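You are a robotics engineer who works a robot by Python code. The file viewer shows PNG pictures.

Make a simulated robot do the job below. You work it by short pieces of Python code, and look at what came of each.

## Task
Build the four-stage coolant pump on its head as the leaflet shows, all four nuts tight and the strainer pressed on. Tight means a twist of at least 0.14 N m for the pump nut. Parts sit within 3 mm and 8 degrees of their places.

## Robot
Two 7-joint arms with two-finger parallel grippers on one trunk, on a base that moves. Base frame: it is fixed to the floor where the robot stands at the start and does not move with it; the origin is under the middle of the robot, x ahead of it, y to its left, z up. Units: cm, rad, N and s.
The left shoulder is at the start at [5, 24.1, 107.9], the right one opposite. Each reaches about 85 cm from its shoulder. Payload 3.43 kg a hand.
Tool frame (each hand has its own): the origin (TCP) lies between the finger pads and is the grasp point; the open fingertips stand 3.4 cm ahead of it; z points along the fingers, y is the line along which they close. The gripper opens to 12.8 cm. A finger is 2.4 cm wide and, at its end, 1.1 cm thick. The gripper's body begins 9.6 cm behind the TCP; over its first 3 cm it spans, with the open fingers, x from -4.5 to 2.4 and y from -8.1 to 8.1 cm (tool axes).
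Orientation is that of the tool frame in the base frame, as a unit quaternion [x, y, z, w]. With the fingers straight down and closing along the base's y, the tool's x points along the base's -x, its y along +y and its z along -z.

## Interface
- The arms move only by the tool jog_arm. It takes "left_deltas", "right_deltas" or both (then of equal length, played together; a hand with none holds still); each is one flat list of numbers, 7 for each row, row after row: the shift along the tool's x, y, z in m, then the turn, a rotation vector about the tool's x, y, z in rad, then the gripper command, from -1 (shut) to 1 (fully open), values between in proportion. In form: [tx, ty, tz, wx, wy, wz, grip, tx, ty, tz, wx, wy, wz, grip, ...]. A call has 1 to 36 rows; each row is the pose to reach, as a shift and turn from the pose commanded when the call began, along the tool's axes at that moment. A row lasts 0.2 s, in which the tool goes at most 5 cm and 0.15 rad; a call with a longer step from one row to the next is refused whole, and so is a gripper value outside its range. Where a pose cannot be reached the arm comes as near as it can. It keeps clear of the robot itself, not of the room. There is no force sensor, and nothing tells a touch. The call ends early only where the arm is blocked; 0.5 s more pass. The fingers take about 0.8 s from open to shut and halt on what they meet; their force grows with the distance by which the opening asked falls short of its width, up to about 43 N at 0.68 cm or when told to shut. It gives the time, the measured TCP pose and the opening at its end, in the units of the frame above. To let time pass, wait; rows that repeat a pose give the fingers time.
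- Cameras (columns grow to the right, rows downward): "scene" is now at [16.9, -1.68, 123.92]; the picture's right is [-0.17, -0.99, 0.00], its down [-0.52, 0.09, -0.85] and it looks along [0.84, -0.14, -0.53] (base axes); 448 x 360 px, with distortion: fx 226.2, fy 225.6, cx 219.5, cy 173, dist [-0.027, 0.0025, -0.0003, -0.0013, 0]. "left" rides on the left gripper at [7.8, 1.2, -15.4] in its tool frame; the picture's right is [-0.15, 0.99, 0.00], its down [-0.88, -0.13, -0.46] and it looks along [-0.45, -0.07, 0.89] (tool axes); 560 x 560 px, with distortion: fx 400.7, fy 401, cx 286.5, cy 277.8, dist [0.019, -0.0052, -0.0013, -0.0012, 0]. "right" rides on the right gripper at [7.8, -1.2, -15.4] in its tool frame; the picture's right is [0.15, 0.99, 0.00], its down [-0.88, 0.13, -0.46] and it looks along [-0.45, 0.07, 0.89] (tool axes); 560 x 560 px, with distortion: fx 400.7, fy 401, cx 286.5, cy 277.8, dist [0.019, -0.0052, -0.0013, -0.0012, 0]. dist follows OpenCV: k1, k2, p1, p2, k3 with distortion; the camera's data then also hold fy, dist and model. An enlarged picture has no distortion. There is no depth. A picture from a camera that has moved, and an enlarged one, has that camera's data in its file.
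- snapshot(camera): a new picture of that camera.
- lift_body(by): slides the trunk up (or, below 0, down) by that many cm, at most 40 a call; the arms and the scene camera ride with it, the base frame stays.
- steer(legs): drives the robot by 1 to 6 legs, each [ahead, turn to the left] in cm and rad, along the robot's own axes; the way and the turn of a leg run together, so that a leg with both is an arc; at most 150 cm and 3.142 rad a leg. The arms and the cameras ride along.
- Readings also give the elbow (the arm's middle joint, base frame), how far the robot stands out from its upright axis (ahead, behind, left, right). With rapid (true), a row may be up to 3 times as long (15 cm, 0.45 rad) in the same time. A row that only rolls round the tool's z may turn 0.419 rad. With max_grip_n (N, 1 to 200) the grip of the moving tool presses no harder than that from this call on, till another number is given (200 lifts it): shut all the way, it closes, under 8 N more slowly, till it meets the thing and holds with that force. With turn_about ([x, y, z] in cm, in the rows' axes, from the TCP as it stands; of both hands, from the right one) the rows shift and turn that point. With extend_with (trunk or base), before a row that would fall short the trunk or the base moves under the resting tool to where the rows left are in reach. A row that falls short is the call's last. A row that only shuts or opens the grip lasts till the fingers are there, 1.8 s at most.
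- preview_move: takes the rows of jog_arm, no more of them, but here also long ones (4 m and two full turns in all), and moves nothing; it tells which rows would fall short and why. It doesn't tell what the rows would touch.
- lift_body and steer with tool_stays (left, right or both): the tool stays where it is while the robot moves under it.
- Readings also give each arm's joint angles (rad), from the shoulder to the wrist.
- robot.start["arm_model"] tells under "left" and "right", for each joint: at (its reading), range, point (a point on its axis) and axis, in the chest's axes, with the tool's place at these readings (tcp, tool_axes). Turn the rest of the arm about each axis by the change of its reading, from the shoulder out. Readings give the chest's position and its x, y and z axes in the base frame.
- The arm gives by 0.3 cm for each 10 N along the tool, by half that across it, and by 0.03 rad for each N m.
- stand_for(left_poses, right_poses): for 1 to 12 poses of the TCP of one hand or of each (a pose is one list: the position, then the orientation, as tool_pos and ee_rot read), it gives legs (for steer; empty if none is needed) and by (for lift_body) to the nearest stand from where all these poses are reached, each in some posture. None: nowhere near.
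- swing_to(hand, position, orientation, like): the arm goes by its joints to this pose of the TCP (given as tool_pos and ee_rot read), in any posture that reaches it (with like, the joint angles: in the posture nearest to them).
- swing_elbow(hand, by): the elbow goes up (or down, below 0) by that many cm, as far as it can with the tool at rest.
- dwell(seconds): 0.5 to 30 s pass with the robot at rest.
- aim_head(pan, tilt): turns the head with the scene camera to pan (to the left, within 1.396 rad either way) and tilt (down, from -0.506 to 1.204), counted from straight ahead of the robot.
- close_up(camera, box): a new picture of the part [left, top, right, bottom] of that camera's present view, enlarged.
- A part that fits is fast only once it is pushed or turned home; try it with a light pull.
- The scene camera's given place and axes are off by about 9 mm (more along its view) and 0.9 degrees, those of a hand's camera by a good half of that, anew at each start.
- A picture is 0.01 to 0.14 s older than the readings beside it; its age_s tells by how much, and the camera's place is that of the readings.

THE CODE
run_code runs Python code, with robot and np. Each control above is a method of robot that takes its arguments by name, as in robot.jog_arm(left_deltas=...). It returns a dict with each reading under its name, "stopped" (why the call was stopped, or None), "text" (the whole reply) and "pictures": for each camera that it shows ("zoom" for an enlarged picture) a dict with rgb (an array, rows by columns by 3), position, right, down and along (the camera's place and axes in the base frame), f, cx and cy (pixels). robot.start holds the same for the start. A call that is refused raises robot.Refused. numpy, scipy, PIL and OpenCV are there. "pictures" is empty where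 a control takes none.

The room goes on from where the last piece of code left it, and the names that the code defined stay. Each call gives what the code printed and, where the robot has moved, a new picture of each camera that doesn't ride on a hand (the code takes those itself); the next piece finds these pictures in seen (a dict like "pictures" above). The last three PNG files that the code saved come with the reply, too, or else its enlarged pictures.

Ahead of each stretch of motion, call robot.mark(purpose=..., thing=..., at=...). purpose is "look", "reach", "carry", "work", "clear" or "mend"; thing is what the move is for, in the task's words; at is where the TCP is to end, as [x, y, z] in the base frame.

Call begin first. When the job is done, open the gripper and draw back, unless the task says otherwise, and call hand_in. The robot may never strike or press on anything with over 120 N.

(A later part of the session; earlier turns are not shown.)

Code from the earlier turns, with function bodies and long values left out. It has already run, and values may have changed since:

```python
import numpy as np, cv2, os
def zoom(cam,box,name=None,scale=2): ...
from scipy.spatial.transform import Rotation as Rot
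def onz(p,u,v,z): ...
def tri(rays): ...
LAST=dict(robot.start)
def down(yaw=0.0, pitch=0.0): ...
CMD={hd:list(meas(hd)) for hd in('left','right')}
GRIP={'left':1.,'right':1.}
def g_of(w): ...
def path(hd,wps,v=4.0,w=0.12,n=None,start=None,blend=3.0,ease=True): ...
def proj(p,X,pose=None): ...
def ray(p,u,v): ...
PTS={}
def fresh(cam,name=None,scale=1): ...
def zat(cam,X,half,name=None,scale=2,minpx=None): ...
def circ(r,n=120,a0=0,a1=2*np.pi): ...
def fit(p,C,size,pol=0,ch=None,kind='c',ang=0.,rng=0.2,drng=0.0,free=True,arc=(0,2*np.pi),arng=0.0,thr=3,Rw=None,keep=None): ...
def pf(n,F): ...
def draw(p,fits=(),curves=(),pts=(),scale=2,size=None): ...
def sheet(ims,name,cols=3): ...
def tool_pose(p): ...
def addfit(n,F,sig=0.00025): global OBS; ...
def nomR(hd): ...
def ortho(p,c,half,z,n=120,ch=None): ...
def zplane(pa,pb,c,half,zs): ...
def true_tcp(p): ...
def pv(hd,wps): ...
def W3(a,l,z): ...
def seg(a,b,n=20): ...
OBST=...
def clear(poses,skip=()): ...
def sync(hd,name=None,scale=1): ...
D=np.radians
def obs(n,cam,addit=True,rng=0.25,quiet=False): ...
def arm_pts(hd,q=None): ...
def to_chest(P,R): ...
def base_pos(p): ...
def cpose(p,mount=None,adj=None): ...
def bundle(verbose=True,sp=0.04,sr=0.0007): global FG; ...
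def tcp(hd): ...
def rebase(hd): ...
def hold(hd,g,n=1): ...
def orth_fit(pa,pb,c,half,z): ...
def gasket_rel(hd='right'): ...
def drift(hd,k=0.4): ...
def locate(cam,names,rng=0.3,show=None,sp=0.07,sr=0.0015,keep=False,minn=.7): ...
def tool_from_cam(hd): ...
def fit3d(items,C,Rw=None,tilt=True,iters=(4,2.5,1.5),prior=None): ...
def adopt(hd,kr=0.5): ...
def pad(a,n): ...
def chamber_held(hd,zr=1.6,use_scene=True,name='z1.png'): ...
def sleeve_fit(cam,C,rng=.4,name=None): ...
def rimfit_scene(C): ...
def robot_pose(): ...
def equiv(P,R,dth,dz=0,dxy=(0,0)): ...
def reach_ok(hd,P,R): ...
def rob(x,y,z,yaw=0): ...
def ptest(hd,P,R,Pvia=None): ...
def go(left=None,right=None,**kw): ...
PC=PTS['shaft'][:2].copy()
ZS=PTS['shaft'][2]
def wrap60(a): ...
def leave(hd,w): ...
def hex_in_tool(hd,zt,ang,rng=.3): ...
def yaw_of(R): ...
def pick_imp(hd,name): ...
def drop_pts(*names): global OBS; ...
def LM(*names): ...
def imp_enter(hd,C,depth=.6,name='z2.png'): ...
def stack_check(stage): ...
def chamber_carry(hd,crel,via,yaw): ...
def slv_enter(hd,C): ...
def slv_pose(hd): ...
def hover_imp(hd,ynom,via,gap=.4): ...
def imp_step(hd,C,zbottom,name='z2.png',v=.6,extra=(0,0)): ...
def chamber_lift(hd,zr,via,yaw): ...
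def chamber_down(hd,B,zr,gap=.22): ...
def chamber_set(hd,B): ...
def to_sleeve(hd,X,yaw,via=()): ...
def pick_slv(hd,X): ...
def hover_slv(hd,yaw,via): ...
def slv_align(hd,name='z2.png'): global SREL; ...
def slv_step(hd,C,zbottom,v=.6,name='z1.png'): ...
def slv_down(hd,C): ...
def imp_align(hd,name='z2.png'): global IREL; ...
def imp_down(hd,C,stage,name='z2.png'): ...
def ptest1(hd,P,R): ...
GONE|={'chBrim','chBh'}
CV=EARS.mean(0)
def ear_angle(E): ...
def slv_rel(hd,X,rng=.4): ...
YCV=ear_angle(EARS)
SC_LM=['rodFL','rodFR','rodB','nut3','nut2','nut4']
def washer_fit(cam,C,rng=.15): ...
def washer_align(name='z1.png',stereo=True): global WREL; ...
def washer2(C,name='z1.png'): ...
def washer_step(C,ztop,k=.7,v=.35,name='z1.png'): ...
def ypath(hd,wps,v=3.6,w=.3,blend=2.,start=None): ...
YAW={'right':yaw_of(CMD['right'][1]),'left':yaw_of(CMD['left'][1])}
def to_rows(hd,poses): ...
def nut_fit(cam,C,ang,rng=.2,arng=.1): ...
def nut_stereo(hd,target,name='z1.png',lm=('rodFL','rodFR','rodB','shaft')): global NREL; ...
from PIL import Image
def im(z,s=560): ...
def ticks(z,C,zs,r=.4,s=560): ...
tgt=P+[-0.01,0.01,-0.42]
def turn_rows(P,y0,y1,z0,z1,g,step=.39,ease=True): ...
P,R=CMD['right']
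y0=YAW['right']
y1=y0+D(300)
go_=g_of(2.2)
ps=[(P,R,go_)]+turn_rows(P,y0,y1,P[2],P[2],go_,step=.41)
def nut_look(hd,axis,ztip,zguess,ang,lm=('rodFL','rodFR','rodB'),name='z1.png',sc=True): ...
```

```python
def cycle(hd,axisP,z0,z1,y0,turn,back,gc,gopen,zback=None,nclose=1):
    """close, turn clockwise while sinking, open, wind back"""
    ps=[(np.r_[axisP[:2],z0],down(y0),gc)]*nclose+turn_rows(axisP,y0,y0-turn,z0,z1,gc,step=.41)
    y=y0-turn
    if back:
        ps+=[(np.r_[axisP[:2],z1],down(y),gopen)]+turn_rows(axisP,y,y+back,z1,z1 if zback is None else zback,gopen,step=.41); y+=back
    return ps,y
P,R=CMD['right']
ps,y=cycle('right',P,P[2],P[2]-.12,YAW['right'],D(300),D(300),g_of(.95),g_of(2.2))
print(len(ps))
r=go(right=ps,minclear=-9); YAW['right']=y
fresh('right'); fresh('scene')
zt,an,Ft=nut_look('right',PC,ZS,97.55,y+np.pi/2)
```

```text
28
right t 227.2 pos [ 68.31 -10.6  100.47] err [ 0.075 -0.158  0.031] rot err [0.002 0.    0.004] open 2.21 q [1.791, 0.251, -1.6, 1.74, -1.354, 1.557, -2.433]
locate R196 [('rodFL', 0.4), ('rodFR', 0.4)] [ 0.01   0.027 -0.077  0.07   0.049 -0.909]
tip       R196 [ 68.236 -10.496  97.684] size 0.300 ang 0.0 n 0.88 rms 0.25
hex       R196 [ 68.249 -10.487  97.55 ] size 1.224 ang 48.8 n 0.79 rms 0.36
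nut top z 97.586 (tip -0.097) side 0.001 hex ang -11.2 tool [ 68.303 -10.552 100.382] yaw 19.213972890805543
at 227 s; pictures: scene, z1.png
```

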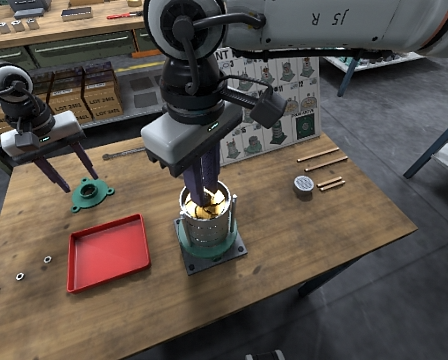

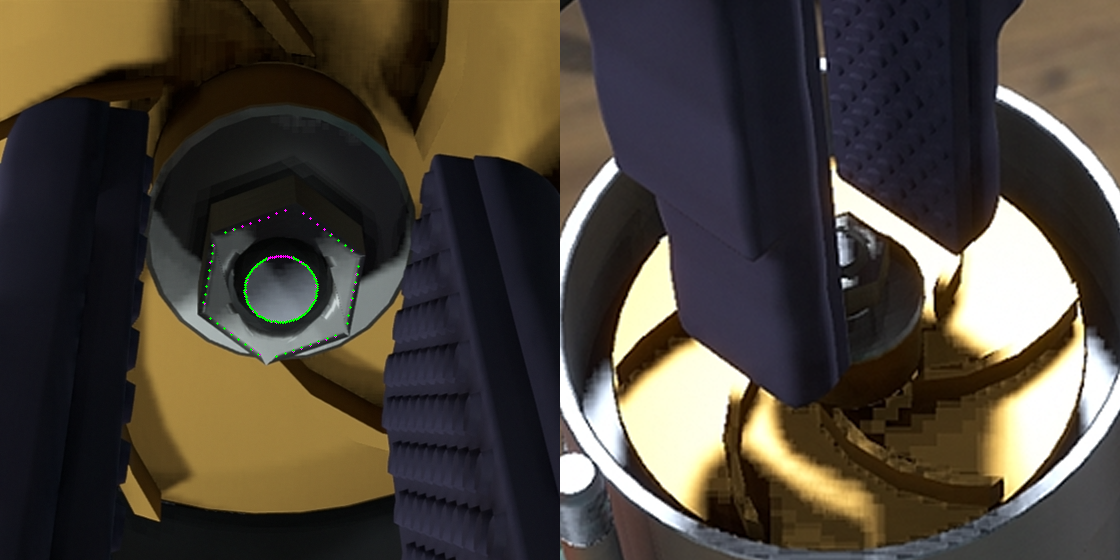

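```python
for k in range(2):
    P,R=CMD['right']
    ps,y=cycle('right',P,P[2],P[2]-.10,YAW['right'],D(300),D(300),g_of(.95),g_of(2.2))
    r=go(right=ps,minclear=-9); YAW['right']=y
    assert not r['stopped']
fresh('right'); fresh('scene')
zt,an,Ft=nut_look('right',PC,ZS,97.38,y+np.pi/2)
```

```text
right t 233.9 pos [ 68.27 -10.56 100.43] err [ 0.035 -0.118  0.091] rot err [0.002 0.    0.   ] open 2.21 q [1.801, 0.25, -1.609, 1.74, -1.346, 1.552, -2.429]
right t 240.6 pos [ 68.34 -10.59 100.37] err [ 0.105 -0.148  0.131] rot err [0.002 0.    0.   ] open 2.21 q [1.789, 0.25, -1.602, 1.742, -1.36, 1.555, -2.426]
locate R198 [('rodFL', 0.2), ('rodFR', 0.2)] [-0.015  0.031 -0.079 -0.002  0.27  -0.119]
tip       R198 [ 68.234 -10.498  97.684] size 0.298 ang 0.0 n 0.85 rms 0.26
hex       R198 [ 68.231 -10.499  97.38 ] size 1.223 ang 49.1 n 0.75 rms 0.34
nut top z 97.372 (tip -0.312) side 0.000 hex ang -10.9 tool [ 68.31  -10.504 100.295] yaw 18.994009223044298
at 241 s; pictures: scene, z1.png
```

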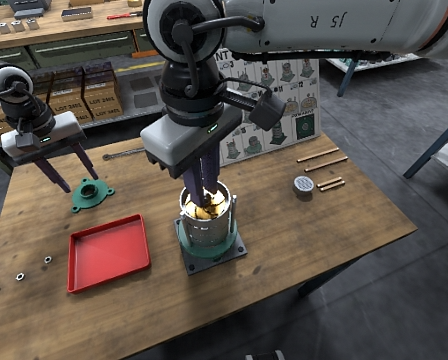

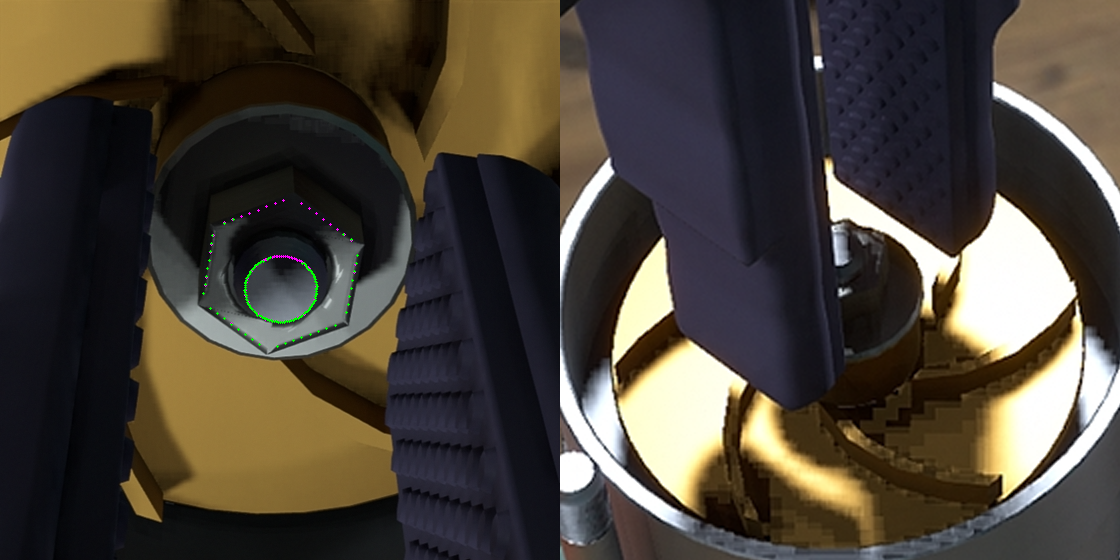

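```python
z=zat('right',np.r_[PC,97.1],1.15)
I=z['rgb'].astype(float); J=(np.clip(I/110,0,1)**.7*255).astype(np.uint8)
import cv2
K=J.copy()
for zz,col in((zt,(255,0,255)),(zt-.65,(0,255,0)),(2*96.6-(zt-.65),(255,255,0))):
    for k in range(6):
        a=an+np.pi/6+k*np.pi/3; u,v=proj(z,np.r_[PC+.75*np.array([np.cos(a),np.sin(a)]),zz])[0]; cv2.circle(K,(int(round(u)),int(round(v))),2,col,-1)
Image.fromarray(np.hstack([J,K])).save('z1.png'); print(J.shape)
```

```text
(560, 560, 3)
at 241 s; pictures: z1.png
```

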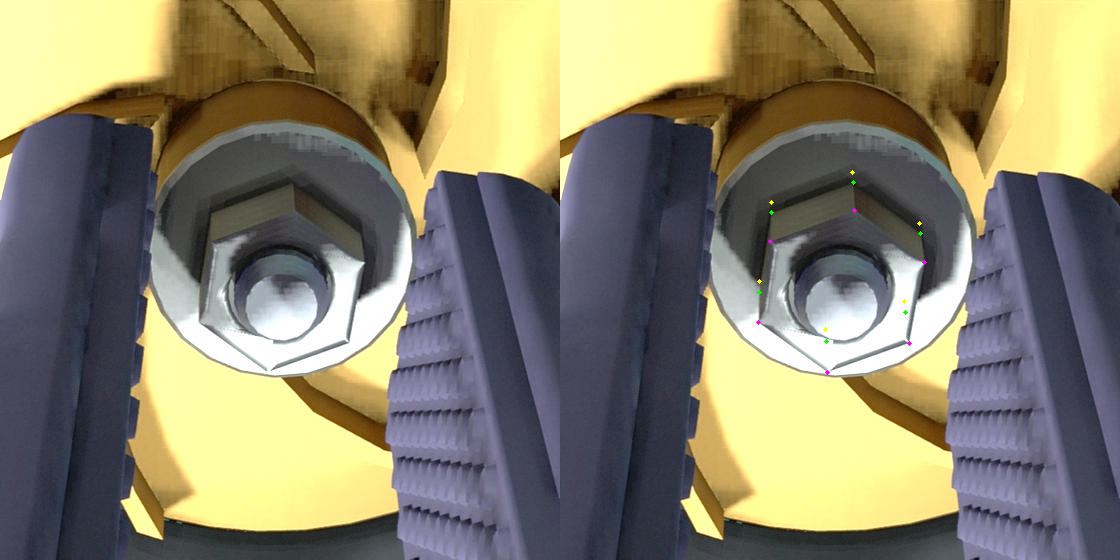

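```python
P,R=CMD['right']
ps,y=cycle('right',P,P[2],P[2]-.10,YAW['right'],D(300),0,g_of(.95),g_of(2.2))
r=go(right=ps,minclear=-9); YAW['right']=y
fresh('right'); fresh('scene')
zt,an,Ft=nut_look('right',PC,ZS,97.27,y+np.pi/2)
print(np.degrees(wrap60(y+np.pi/2)))
```

```text
right t 244.2 pos [ 68.3  -10.48 100.11] err [ 0.065 -0.038 -0.029] rot err [ 0.004  0.001 -0.005] open 1.24 q [2.293, 0.086, -2.161, 1.738, -0.836, 1.075, 2.562]
locate R200 [('rodFR', 0.2), ('rodB', 0.2)] [-0.026  0.072  0.09   0.674  0.208 -0.188]
tip       R200 [ 68.236 -10.501  97.684] size 0.298 ang 0.0 n 1.0 rms 0.33
hex       R200 [ 68.263 -10.514  97.27 ] size 1.270 ang 49.1 n 0.44 rms 0.32
nut top z 97.239 (tip -0.444) side -0.027 hex ang -10.9 tool [ 68.242 -10.424 100.207] yaw 78.82496973299732
-11.000000000000048
at 244 s; pictures: scene, z1.png
```

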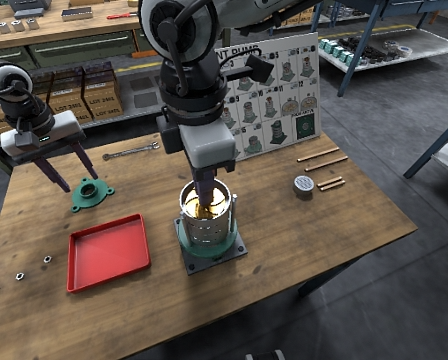

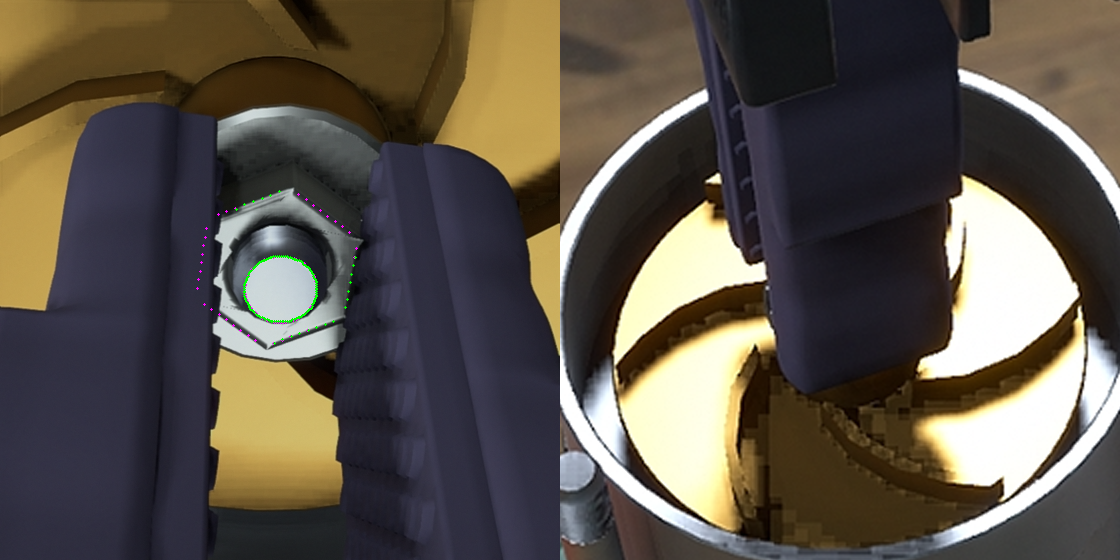

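```python
P,R=CMD['right']; y0=YAW['right']; y=y0+D(240); go_=g_of(2.2)
ps=[(P,R,go_)]+turn_rows(P,y0,y,P[2],P[2],go_,step=.41)+[(P,down(y),g_of(.5))]+turn_rows(P,y,y-D(24),P[2],P[2],g_of(.5),step=.41)
r=go(right=ps,minclear=-9); YAW['right']=y-D(24)
w0=LAST['right_opening']; log=[]
def imp_view(): 
    fresh('scene'); return zat('scene',np.r_[PC,96],3.5)['rgb']
V=[imp_view()]
for k in range(4):
    if LAST['right_opening']>1.29: break
    y=YAW['right']; r=go(right=turn_rows(P,y,y-D(23),P[2],P[2],g_of(.5),step=.41),minclear=-9); YAW['right']=y-D(23)
    V.append(imp_view())
    if r['stopped']: break
fresh('right'); fresh('scene')
zt,an,Ft=nut_look('right',PC,ZS,97.25,YAW['right']+np.pi/2)
print(np.degrees(YAW['right']),np.degrees(wrap60(YAW['right']+np.pi/2)))
Image.fromarray(np.hstack(V[:1]+V[-2:])).save('z2.png')
```

```text
right t 248.9 pos [ 68.25 -10.48 100.17] err [ 0.015 -0.038  0.031] rot err [-0.002  0.001 -0.002] open 1.26 q [1.881, 0.241, -1.703, 1.742, -1.279, 1.466, -0.979]
right t 249.5 pos [ 68.27 -10.48 100.16] err [ 0.035 -0.038  0.021] rot err [ 0.001  0.001 -0.004] open 1.26 q [1.922, 0.234, -1.747, 1.74, -1.243, 1.428, -0.59]
right t 250.1 pos [ 68.28 -10.47 100.15] err [ 0.045 -0.028  0.011] rot err [-0.002 -0.001 -0.003] open 1.26 q [1.951, 0.229, -1.778, 1.744, -1.223, 1.4, -0.194]
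right t 250.6 pos [ 68.3  -10.48 100.15] err [ 0.065 -0.038  0.011] rot err [-0.002 -0.001 -0.002] open 1.26 q [1.979, 0.222, -1.81, 1.742, -1.197, 1.374, 0.194]
right t 251.3 pos [ 68.23 -10.49 100.06] err [-0.005 -0.048 -0.079] rot err [ 0.     0.    -0.001] open 1.26 q [2.023, 0.209, -1.861, 1.742, -1.155, 1.328, 0.576]
locate R207 [('rodFL', 0.1), ('rodB', 0.1)] [ 0.032 -0.053  0.02  -0.372 -0.157  0.378]
tip       R207 [ 68.426 -10.516  97.684] size 0.309 ang 0.0 n 0.23 rms 0.36
hex       R207 [ 68.224 -10.505  97.25 ] size 1.281 ang 54.5 n 0.69 rms 0.34
nut top z 97.625 (tip -0.058) side -0.126 hex ang -5.5 tool [ 68.254 -10.509 100.079] yaw -157.01400885970045
-157.00000000000003 -7.0000000000000355
at 251 s; pictures: scene, z1.png, z2.png
```

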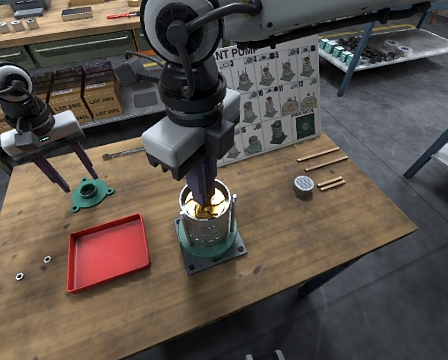

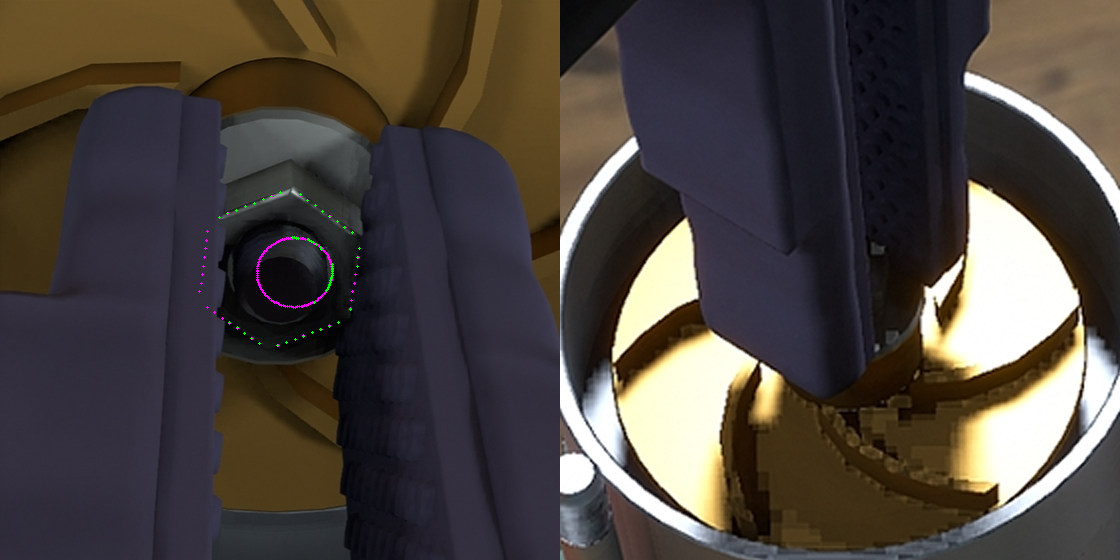

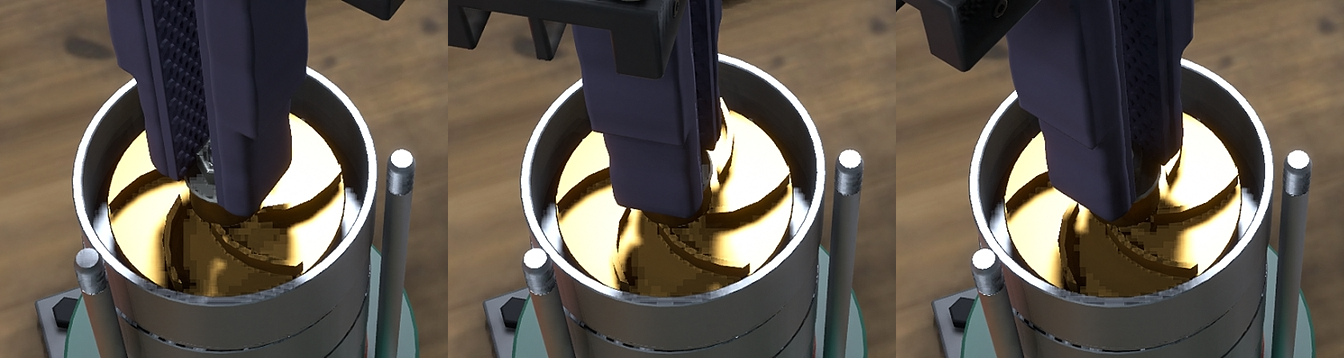

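```python
y=YAW['right']; r=go(right=turn_rows(P,y,y-D(20),P[2],P[2],g_of(.5),step=.2),minclear=-9); YAW['right']=y-D(20)
V.append(imp_view())
fresh('right'); fresh('scene')
zt,an,Ft=nut_look('right',PC,ZS,97.25,YAW['right']+np.pi/2)
print(np.degrees(YAW['right']),np.degrees(wrap60(YAW['right']+np.pi/2)))
Image.fromarray(np.hstack(V[:1]+V[-2:])).save('z2.png')
```

```text
right t 252.0 pos [ 68.22 -10.51 100.06] err [-0.015 -0.068 -0.079] rot err [ 0.    -0.004 -0.   ] open 1.26 q [2.054, 0.202, -1.895, 1.745, -1.127, 1.297, 0.911]
locate R210 [('rodFL', 0.7), ('rodB', 0.7)] [0.037 0.017 0.038 0.473 0.185 2.582]
tip       R210 [ 68.228 -10.505  97.684] size 0.306 ang 0.0 n 0.62 rms 0.39
hex       R210 [ 68.253 -10.513  97.25 ] size 1.250 ang 36.1 n 0.4 rms 0.36
nut top z 97.197 (tip -0.487) side 0.014 hex ang -23.9 tool [ 68.233 -10.516 100.069] yaw -176.88418124301168
-177.00000000000003 -27.00000000000004
at 252 s; pictures: scene, z1.png, z2.png
```

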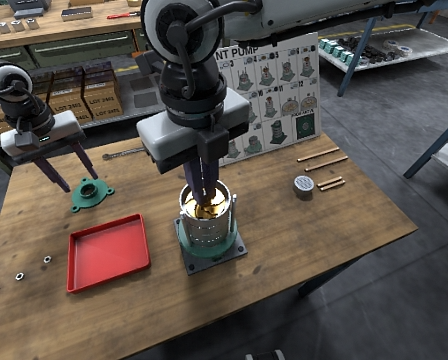

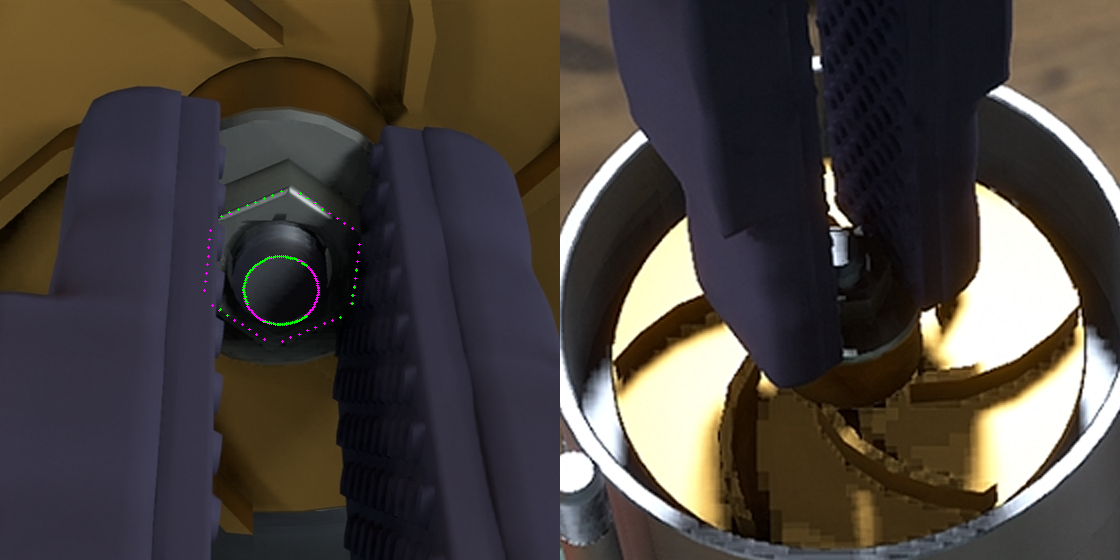

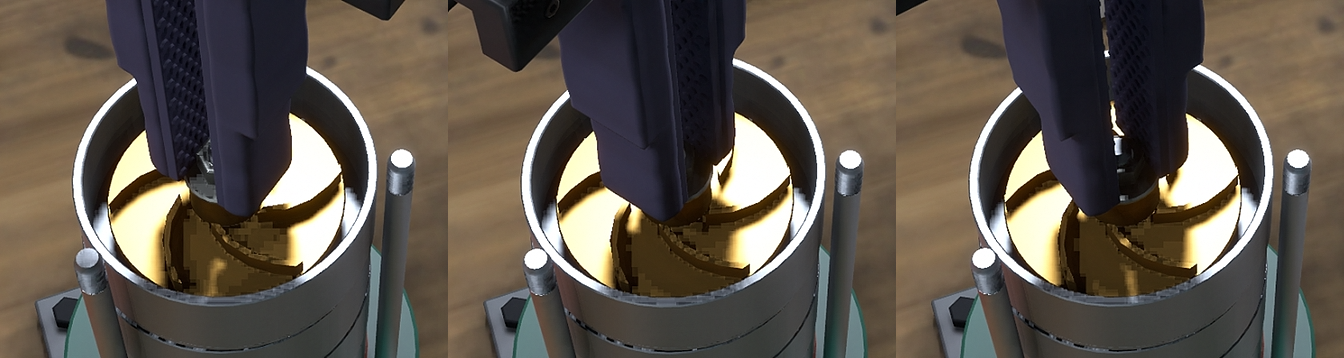

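```python
def hexlag(hd,axis,ztop):
    fresh(hd); z=zat(hd,np.r_[axis,ztop+.2],1.4); Pt,Rt=tool_from_cam(hd); a0=yaw_of(Rt)+np.pi/2
    F=fit(z,np.r_[Pt[:2],ztop],1.26,kind='h',pol=-1,rng=.2,ang=a0+.1,arng=.3,thr=1.2)
    print('  lag %.1f n %.2f open %.2f yawerr %.2f'%(np.degrees(wrap60(F['ang']-a0)),F['n'],LAST[hd+'_opening'],np.degrees((yaw_of(Rt)-YAW[hd]+np.pi)%(2*np.pi)-np.pi)))
    J=(np.clip(z['rgb']/140.,0,1)**.7*255).astype(np.uint8); return wrap60(F['ang']-a0),J
Js=[]
for k in range(3):
    y=YAW['right']; r=go(right=turn_rows(P,y,y-D(20),P[2],P[2],g_of(.5),step=.2),minclear=-9); YAW['right']=y-D(20)
    lag,J=hexlag('right',PC,97.22); Js.append(J)
    if r['stopped'] or LAST['right_opening']>1.29 or lag>D(7): break
Image.fromarray(np.hstack(Js)).save('z1.png'); V.append(imp_view()); Image.fromarray(np.hstack(V[:1]+V[-2:])).save('z2.png')
```

```text
right t 252.7 pos [ 68.22 -10.53 100.05] err [-0.015 -0.088 -0.089] rot err [-0.    -0.002 -0.   ] open 1.24 q [2.105, 0.185, -1.948, 1.744, -1.073, 1.253, 1.232]
  lag 3.1 n 0.56 open 1.24 yawerr 0.12
right t 253.5 pos [ 68.21 -10.54 100.05] err [-0.025 -0.098 -0.089] rot err [-0.001 -0.002  0.007] open 1.25 q [2.143, 0.169, -1.988, 1.744, -1.035, 1.218, 1.555]
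  lag 4.2 n 0.46 open 1.25 yawerr 0.41
right t 254.2 pos [ 68.18 -10.52 100.05] err [-0.055 -0.078 -0.089] rot err [-0.    -0.004  0.002] open 1.36 q [2.185, 0.152, -2.033, 1.747, -0.99, 1.176, 1.883]
  lag 20.1 n 0.50 open 1.36 yawerr 0.34
at 254 s; pictures: scene, z1.png, z2.png
```

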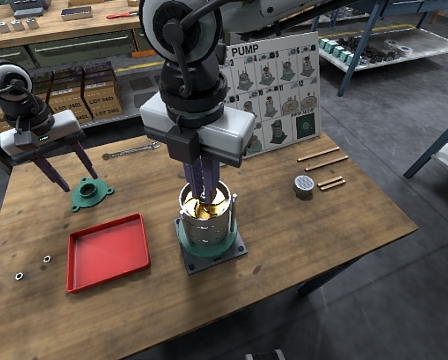

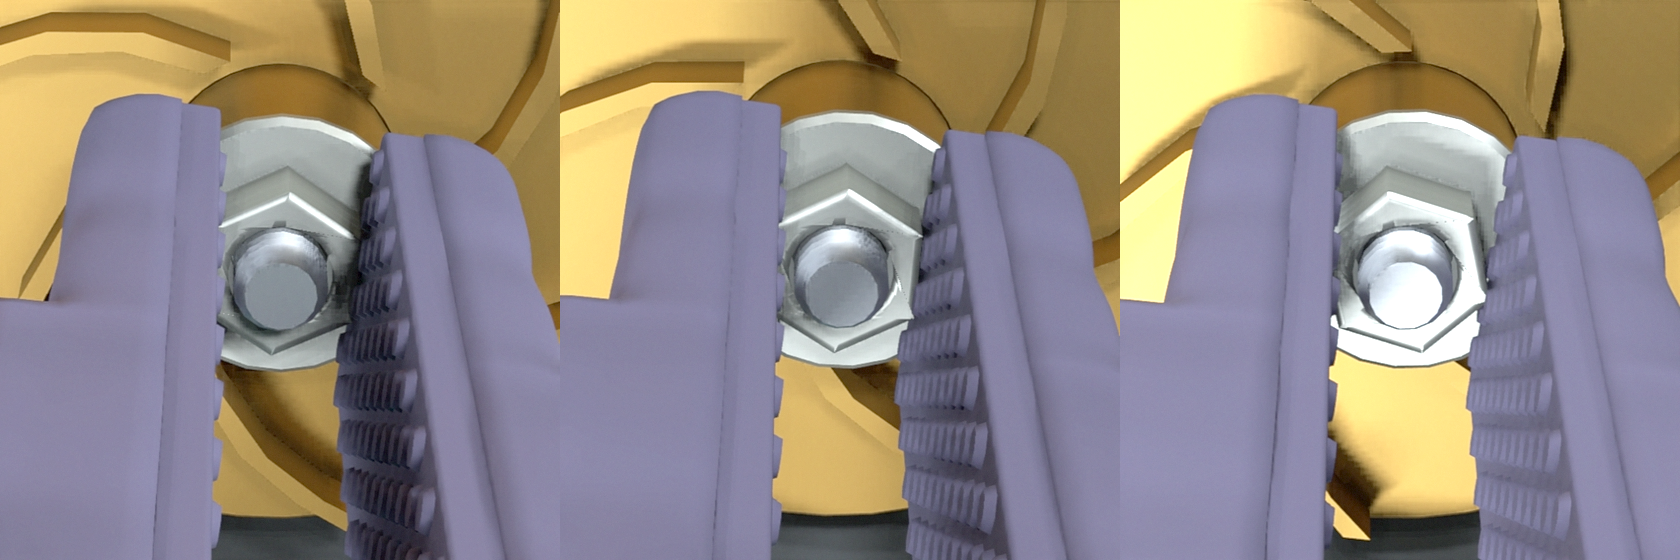

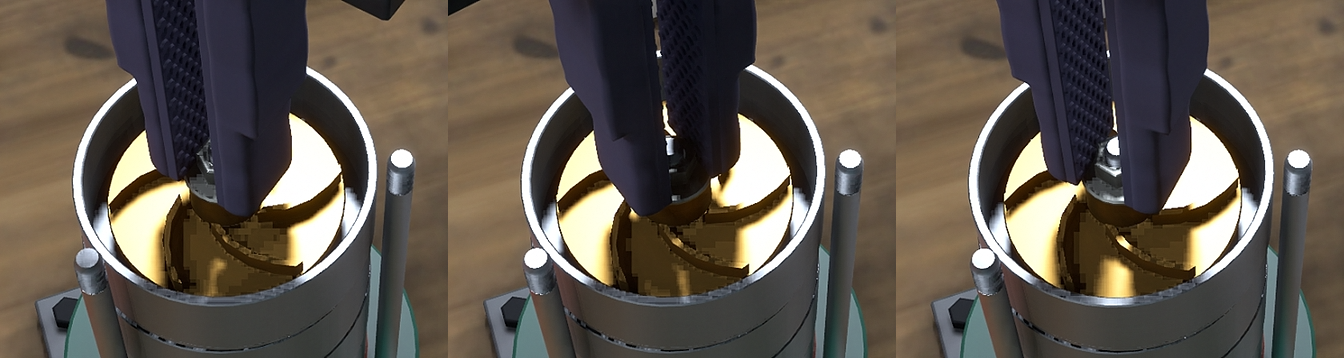

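```python
z=zoom('scene',[195,90,325,180],'z2.png',2)
A=fresh('right'); za=zoom('right',[150,120,430,400]); qa=np.array(LAST['right_joint angles']); ra=Rot.from_quat(LAST['right_ee_rot'])
robot.mark(purpose='clear',thing='pump nut',at=[float(P[0]),float(P[1]),float(P[2]+1)])
r=go(right=hold('right',g_of(2.4),1),minclear=-9)
B=fresh('right'); zb=zoom('right',[150,120,430,400]); rb=Rot.from_quat(LAST['right_ee_rot'])
print((rb*ra.inv()).as_rotvec(), np.array(LAST['right_joint angles'])-qa)
Image.fromarray(np.hstack([za['rgb'],zb['rgb']])).save('z1.png')
ga,gb=[cv2.cvtColor(x['rgb'],cv2.COLOR_RGB2GRAY) for x in(za,zb)]
m=np.zeros_like(ga); m[:200]=255
pa=cv2.goodFeaturesToTrack(ga,200,.01,5,mask=m); pb,st,_=cv2.calcOpticalFlowPyrLK(ga,gb,pa,None)
M,inl=cv2.estimateAffinePartial2D(pa[st[:,0]>0],pb[st[:,0]>0],ransacReprojThreshold=.5); print(M,inl.sum(),'rot',np.arctan2(M[1,0],M[0,0]))
```

```text
right t 254.9 pos [ 68.21 -10.5  100.03] err [-0.025 -0.058 -0.109] rot err [-0.    -0.004 -0.004] open 2.35 q [2.185, 0.15, -2.035, 1.747, -0.988, 1.176, 1.89]
[ 0.     0.    -0.006] [ 0.    -0.002 -0.002  0.     0.002  0.     0.007]
[[ 1.006  0.009 -4.395]
 [-0.009  1.006  1.237]] 53 rot -0.008889512351357463
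at 255 s; pictures: scene, z2.png, z1.png
```

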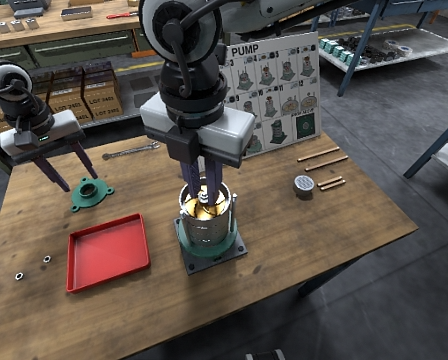

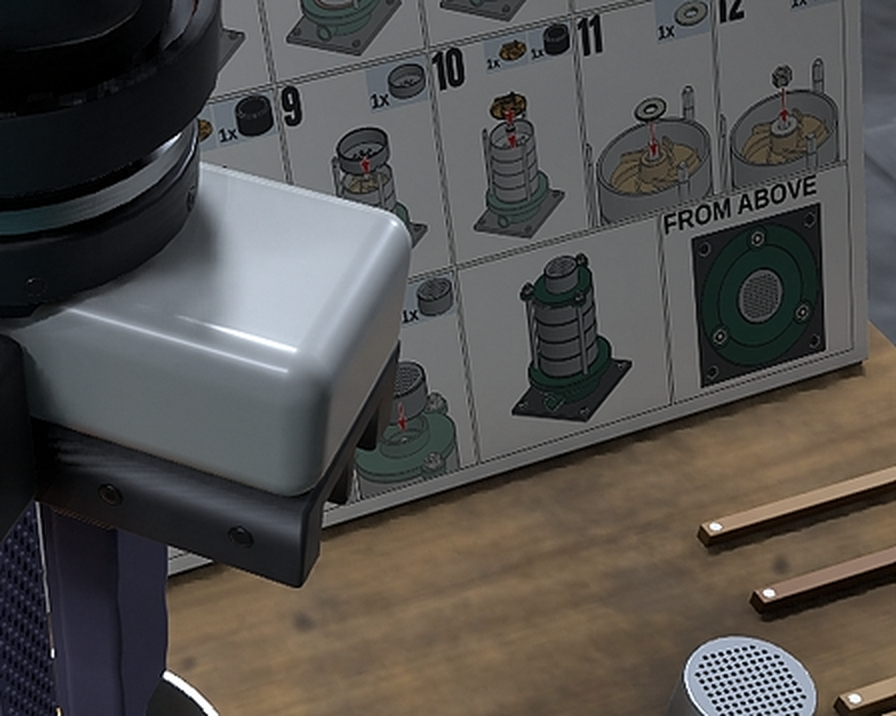

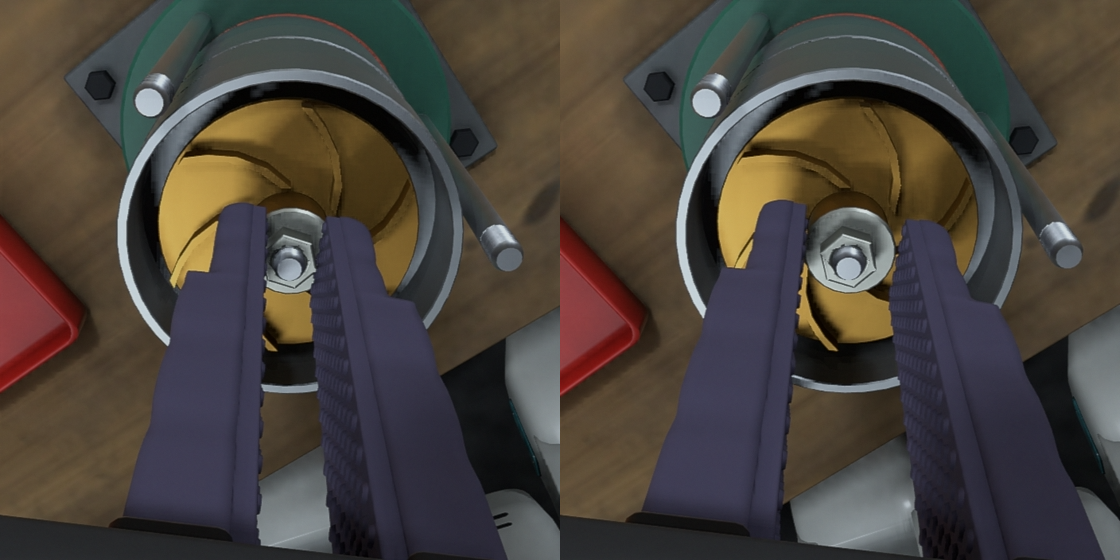

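```python
fresh('scene'); fresh('left','a.png')
print(SC_LM, GONE)
SC_LM=['rodFL','rodFR','rodB','nut3','nut2']; GONE.add('nut4') if isinstance(GONE,set) else GONE.append('nut4')
locate('scene',LM(*SC_LM))
z=zat('scene',[66.7,-38.8,82],3.5)
best=None
for zz in (82.0,82.4,82.8):
    X=onz(z,*proj(z,PTS['strainer'])[0],zz) if False else None
F=fit(z,[66.7,-38.8,82.4],2.35,pol=-1,rng=.8,drng=.3); pf('str',F)
sheet([draw(z,[F],scale=2)],'z1.png',1)
```

```text
['rodFL', 'rodFR', 'rodB', 'nut3', 'nut2', 'nut4'] {'chAh', 'chDh', 'chBh', 'impB', 'impC', 'impA', 'chArim', 'impD', 'chCrim', 'chDrim', 'chCh', 'chBrim', 'nut4'}
locate S218 [('rodFL', 0.2), ('rodFR', 0.2), ('nut3', 0.1)] [ 0.006  0.013 -0.025 -0.078  0.186  0.174]
str       S218 [ 66.652 -38.715  82.4  ] size 2.432 ang 0.0 n 0.97 rms 0.27
at 255 s; pictures: a.png, z1.png
```

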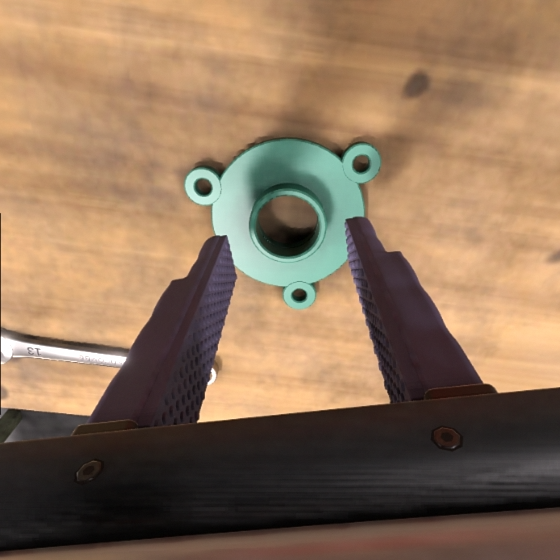

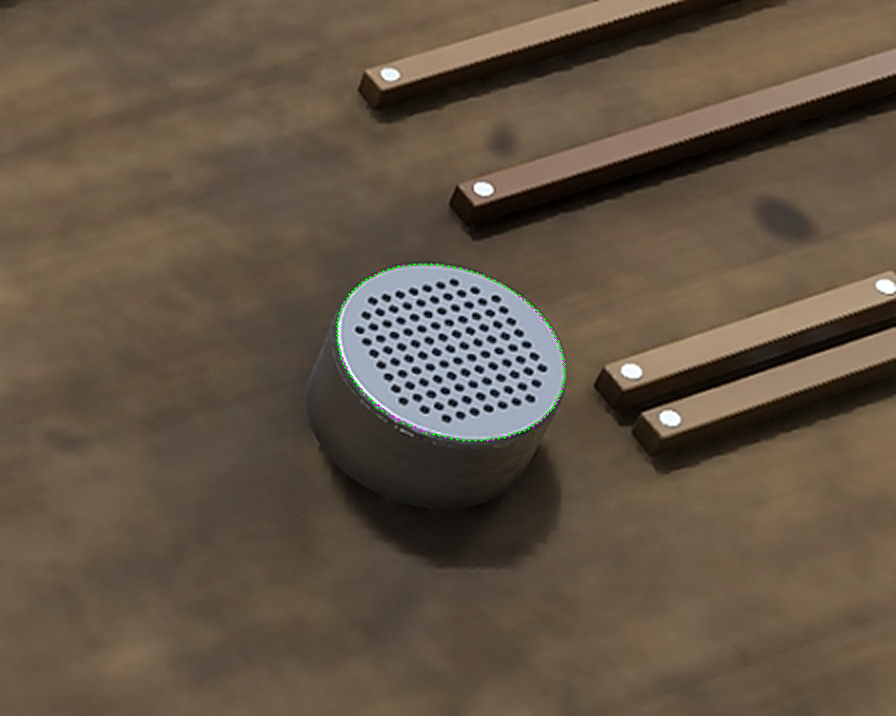

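```python
o,_=cpose(z); u0=proj(z,F['C'])[0]
for h in (2.4,2.6,2.8,3.0,3.2,3.4):
    X=onz(z,*u0,80+h); r_=F['size']*np.linalg.norm(X-o)/np.linalg.norm(F['C']-o); a0=np.arctan2(*(o-X)[1::-1])
    Fb=fit(z,np.r_[X[:2],80.0],r_+.04,pol=1,rng=.5,free=False,arc=(a0-1.4,a0+1.4),thr=1); print(h,X,r_,Fb['C'][:2]-X[:2],Fb['n'],Fb['rms'])
print(drift('left'))
zc=zat('left',np.r_[CV[:2],81],6.6)
E=[]
for k in range(3):
    a=YCV+k*2*np.pi/3; X=np.r_[CV[:2]+5.203*np.array([np.cos(a),np.sin(a)]),80.8]; zz=zat('left',X,1.5); Fe=fit(zz,X,.555,pol=1,rng=.3,drng=.08); pf('ear',Fe); E.append(Fe['C'])
E=np.array(E); print(E.mean(0),np.degrees(ear_angle(E)), tool_from_cam('left'), CMD['left'])
sheet([draw(zc,[],scale=1)],'z1.png',1)
```

```text
2.4 [ 66.652 -38.715  82.4  ] 2.4316981787413345 [-0.224  0.267] 0.61 0.5665092095765186
2.6 [ 66.575 -38.556  82.6  ] 2.4213926058364312 [-0.153  0.123] 0.58 0.5677859439687017
2.8 [ 66.497 -38.398  82.8  ] 2.4110870329315275 [-0.085 -0.019] 0.53 0.5309305930832279
3.0 [ 66.419 -38.239  83.   ] 2.400781460026623 [-0.015 -0.162] 0.57 0.5620808158738991
3.2 [ 66.341 -38.08   83.2  ] 2.3904758871217187 [ 0.055 -0.307] 0.55 0.5530626193156083
3.4 [ 66.264 -37.922  83.4  ] 2.380170314216815 [ 0.123 -0.454] 0.52 0.5452461554495852
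(array([ 0.071,  0.084, -0.11 ]), array([0.   , 0.002, 0.   ]))
ear       L219 [100.501  10.362  80.8  ] size 0.555 ang 0.0 n 0.99 rms 0.16
ear       L219 [92.418 14.322 80.8  ] size 0.556 ang 0.0 n 1.0 rms 0.15
ear       L219 [93.026  5.342 80.8  ] size 0.554 ang 0.0 n 1.0 rms 0.14
[95.315 10.009 80.8  ] 3.887860021399305 (array([95.419, 10.094, 88.398]), Rotation.from_matrix(array([[-0.998, -0.067, -0.003],
                            [-0.067,  0.998,  0.001],
                            [ 0.003,  0.001, -1.   ]]))) [array([95.364, 10.044, 88.456]), Rotation.from_matrix(array([[-0.998, -0.066, -0.001],
                            [-0.066,  0.998,  0.   ],
                            [ 0.001,  0.   , -1.   ]]))]
at 255 s; pictures: z1.png
```

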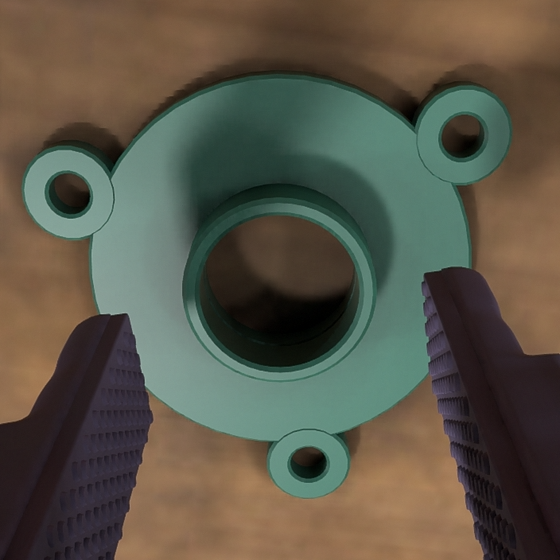

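```python
PTS['strainer']=np.array([66.5,-38.4,82.8]); CV2=E.mean(0)
P=CMD['right'][0]; y0=YAW['right']
pr,yr=ypath('right',[(P+[0,0,3.4],y0+D(15),g_of(2.6)),(np.r_[67.4,-24,103.0],y0+D(130),g_of(4.5)),(np.r_[66.5,-38.4,91.5],D(-20),g_of(6.4))],v=3.2,w=.3)
tl=np.r_[CV2[:2]-[.02,.02],84.5]
pl=path('left',[(tl,down(D(3.85)),g_of(5.4))],v=1.2)
print(len(pr),len(pl),clear(pr))
robot.mark(purpose='reach',thing='cover',at=[float(x) for x in tl])
r=go(left=pl,right=pr,rapid=True,minclear=.1); YAW['right']=yr; YAW['left']=D(3.85)
fresh('left'); fresh('right','a.png'); fresh('scene')
def ears_fit(cam,C,ang,rng=.3,quiet=False,r=.555):
    E=[];Fs=[]
    for k in range(3):
        a=ang+k*2*np.pi/3; X=np.r_[C[:2]+5.203*np.array([np.cos(a),np.sin(a)]),C[2]]; zz=zat(cam,X,1.5); Fe=fit(zz,X,r,pol=1,rng=rng,drng=.04); Fs.append(Fe); E.append(Fe['C'])
        if not quiet: pf('ear%d'%k,Fe)
    return np.array(E),Fs
E2,Fs=ears_fit('left',CV2,D(3.85)); Pt,Rt=tool_from_cam('left'); print(E2.mean(0)-Pt,np.degrees(ear_angle(E2)),np.degrees(yaw_of(Rt)))
sheet([draw(zat('left',np.r_[CV2[:2],81],6.6),[],scale=1)],'z1.png',1)
```

```text
16 5 {'board': (13.14, 'body', 12), 'rods': (1.31, 'fing+', 0), 'hood': (44.65, 'body', 0), 'stack': (2.07, 'fing-', 0)}
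left t 258.6 pos [95.34 10.05 84.54] err [0.045 0.061 0.04 ] rot err [-0.     0.004  0.001] open 5.43 q [1.602, 0.719, -1.937, 1.292, -1.447, 1.248, -2.087]
right t 258.6 pos [ 66.51 -38.54  91.56] err [ 0.01 -0.14  0.06] rot err [ 0.004  0.001 -0.003] open 6.33 q [1.702, 0.831, -1.824, 1.634, -1.487, 1.408, -2.445]
ear0      L220 [100.612  10.384  80.8  ] size 0.558 ang 0.0 n 0.86 rms 0.20
ear1      L220 [92.494 14.383 80.8  ] size 0.559 ang 0.0 n 1.0 rms 0.18
ear2      L220 [93.095  5.347 80.8  ] size 0.558 ang 0.0 n 1.0 rms 0.18
[ 0.096 -0.032 -3.691] 3.8001542821081884 3.813825253537436
at 259 s; pictures: scene, a.png, z1.png
```

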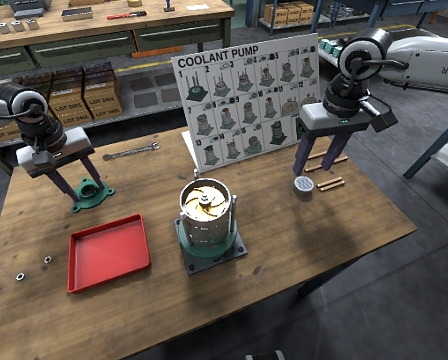

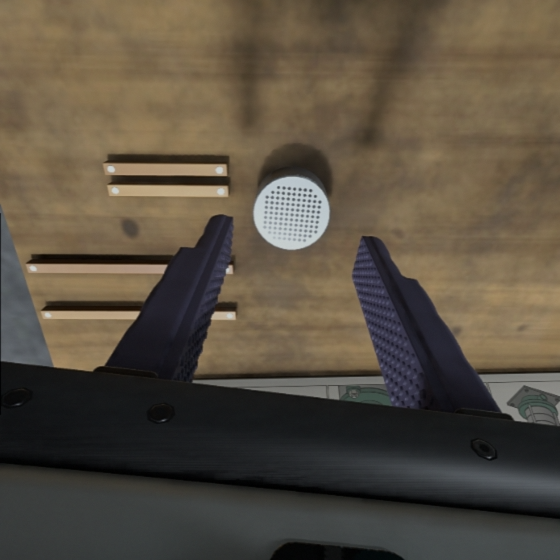

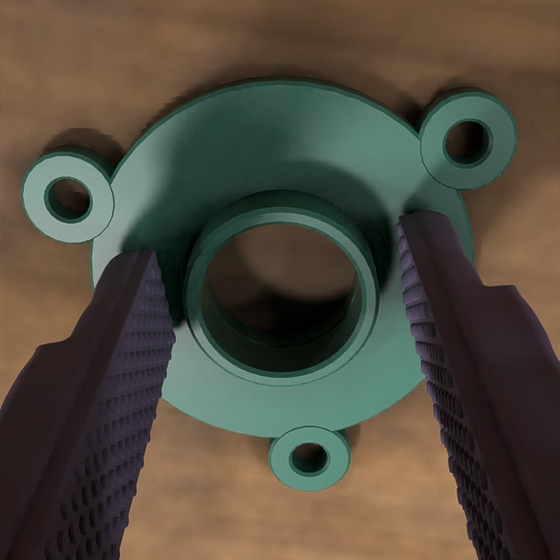

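```python
P,R=CMD['left']; gc=g_of(3.9)
r=go(left=hold('left',gc,1))
print(LAST['left_opening'])
assert 4.1<LAST['left_opening']<4.7
ROD=np.array([PTS[n] for n in('rodB','rodFL','rodFR')]); ra=ear_angle(ROD); print(np.degrees(ra),ROD.mean(0))
yt=ra+(D(3.81)-D(3.80))
tg=np.r_[ROD.mean(0)[:2]-down(yt).apply(Rt.inv().apply(E2.mean(0)-Pt))[:2],103.8]
pl,yl=ypath('left',[(P+[0,0,7],None),(np.r_[81,-0.5,104.4],yt+D(5)),(tg,yt)],v=3.4,w=.12,blend=4)
dm=min(np.min(np.linalg.norm(OBST['board']-(p-[0,0,4]),axis=1)) for p,_,_ in pl); print(len(pl),clear(pl),dm)
for p,_,_ in pl: 
    if np.linalg.norm(p[:2]-PC)<13: assert p[2]>103.4,p
robot.mark(purpose='carry',thing='cover',at=[float(x) for x in tg])
r=go(left=pl); YAW['left']=yl
fresh('left','a.png'); fresh('scene')
CREL=Rt.inv().apply(E2.mean(0)-Pt); print(CREL)
```

```text
left t 259.3 pos [95.34 10.04 84.55] err [0.045 0.051 0.05 ] rot err [-0.     0.002  0.001] open 4.4 q [1.602, 0.721, -1.937, 1.292, -1.447, 1.248, -2.087]
4.4
-11.997226608044679 [ 68.235 -10.498  98.33 ]
15 {'board': (14.18, 'body', 7), 'rods': (2.51, 'fing+', 14), 'hood': (31.9, 'upper', 0), 'stack': (4.02, 'fing-', 14)} 20.35512328509075
left t 262.7 pos [ 68.09 -10.41 103.73] err [-0.045  0.019 -0.07 ] rot err [ 0.004 -0.002  0.003] open 4.4 q [1.969, 0.234, -1.696, 1.723, -1.194, 1.494, -1.457]
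[-0.113 -0.047  3.69 ]
at 263 s; pictures: scene, a.png
```

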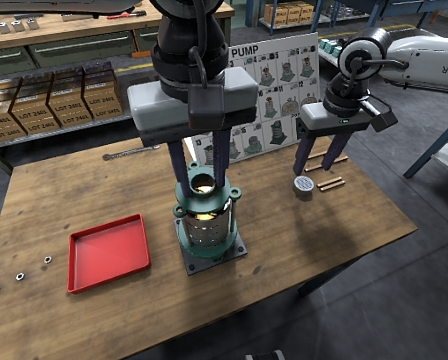

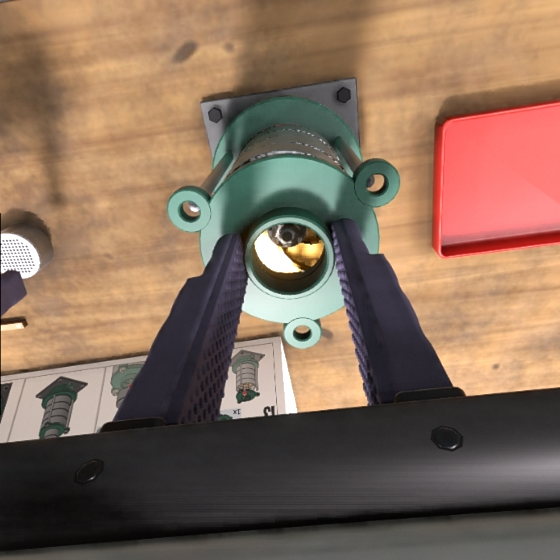

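```python
def cover_stereo(name='z1.png',lm=('shaft','rodFL','rodFR','rodB')):
    locate('left',LM(*lm),minn=.55); locate('scene',LM(*SC_LM),minn=.55)
    P,R=tool_from_cam('left'); C=P+R.apply(CREL); a=yaw_of(R)
    Eh,Fh=ears_fit('left',C,a,.25,True); Es,Fs=ears_fit('scene',C,a,.3,True)
    for k in range(3):
        X,e=tri([ray(q['p'],*proj(q['p'],q['C'])[0]) for q in(Fh[k],Fs[k])])
        print(k,'hand',Eh[k][:2]-ROD[k][:2],Fh[k]['n'],'scene',Es[k][:2]-ROD[k][:2],Fs[k]['n'],'stereo',X[:2]-ROD[k][:2],round(X[2],2),e)
    print('hand mean',Eh.mean(0)[:2]-ROD.mean(0)[:2],'z',C[2],'ang err',np.degrees(ear_angle(Eh)-ra),'radius',np.linalg.norm(Eh[:,:2]-Eh[:,:2].mean(0),axis=1),'rel',R.inv().apply(Eh.mean(0)-P),'tool',P)
    ims=[]
    for k in range(3):
        zz=Fh[k]['p']; I=draw(zz,[Fh[k]],scale=1).copy(); X,N=circ(.3,40)
        for u,v in proj(zz,X+ROD[k]): cv2.circle(I,(int(round(u)),int(round(v))),1,(255,255,0),-1)
        ims.append(I)
    for k in range(3): ims.append(draw(Fs[k]['p'],[Fs[k]],scale=2)[80:640,170:730])
    sheet(ims,name); return Eh,Es
Eh,Es=cover_stereo()
```

```text
locate L223 [] [0. 0. 0. 0. 0. 0.]
locate S224 [('nut3', 0.0)] [-0.003  0.002 -0.001  0.035  0.097  0.07 ]
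0 hand [0.013 0.143] 1.0 scene [-0.084  0.17 ] 0.85 stereo [0.265 0.048] 99.55 [0.02, 0.02]
1 hand [-0.048  0.155] 0.95 scene [-0.154  0.162] 0.72 stereo [-0.007  0.156] 99.75 [0.03, 0.03]
2 hand [-0.038  0.123] 1.0 scene [-0.141  0.17 ] 1.0 stereo [0.032 0.022] 99.63 [0.01, 0.01]
hand mean [-0.024  0.14 ] z 99.94966828313538 ang err 0.10857293021660055 radius [5.24  5.224 5.225] rel [-0.117 -0.003  3.691] tool [ 68.087 -10.35  103.64 ]
at 263 s; pictures: z1.png
```

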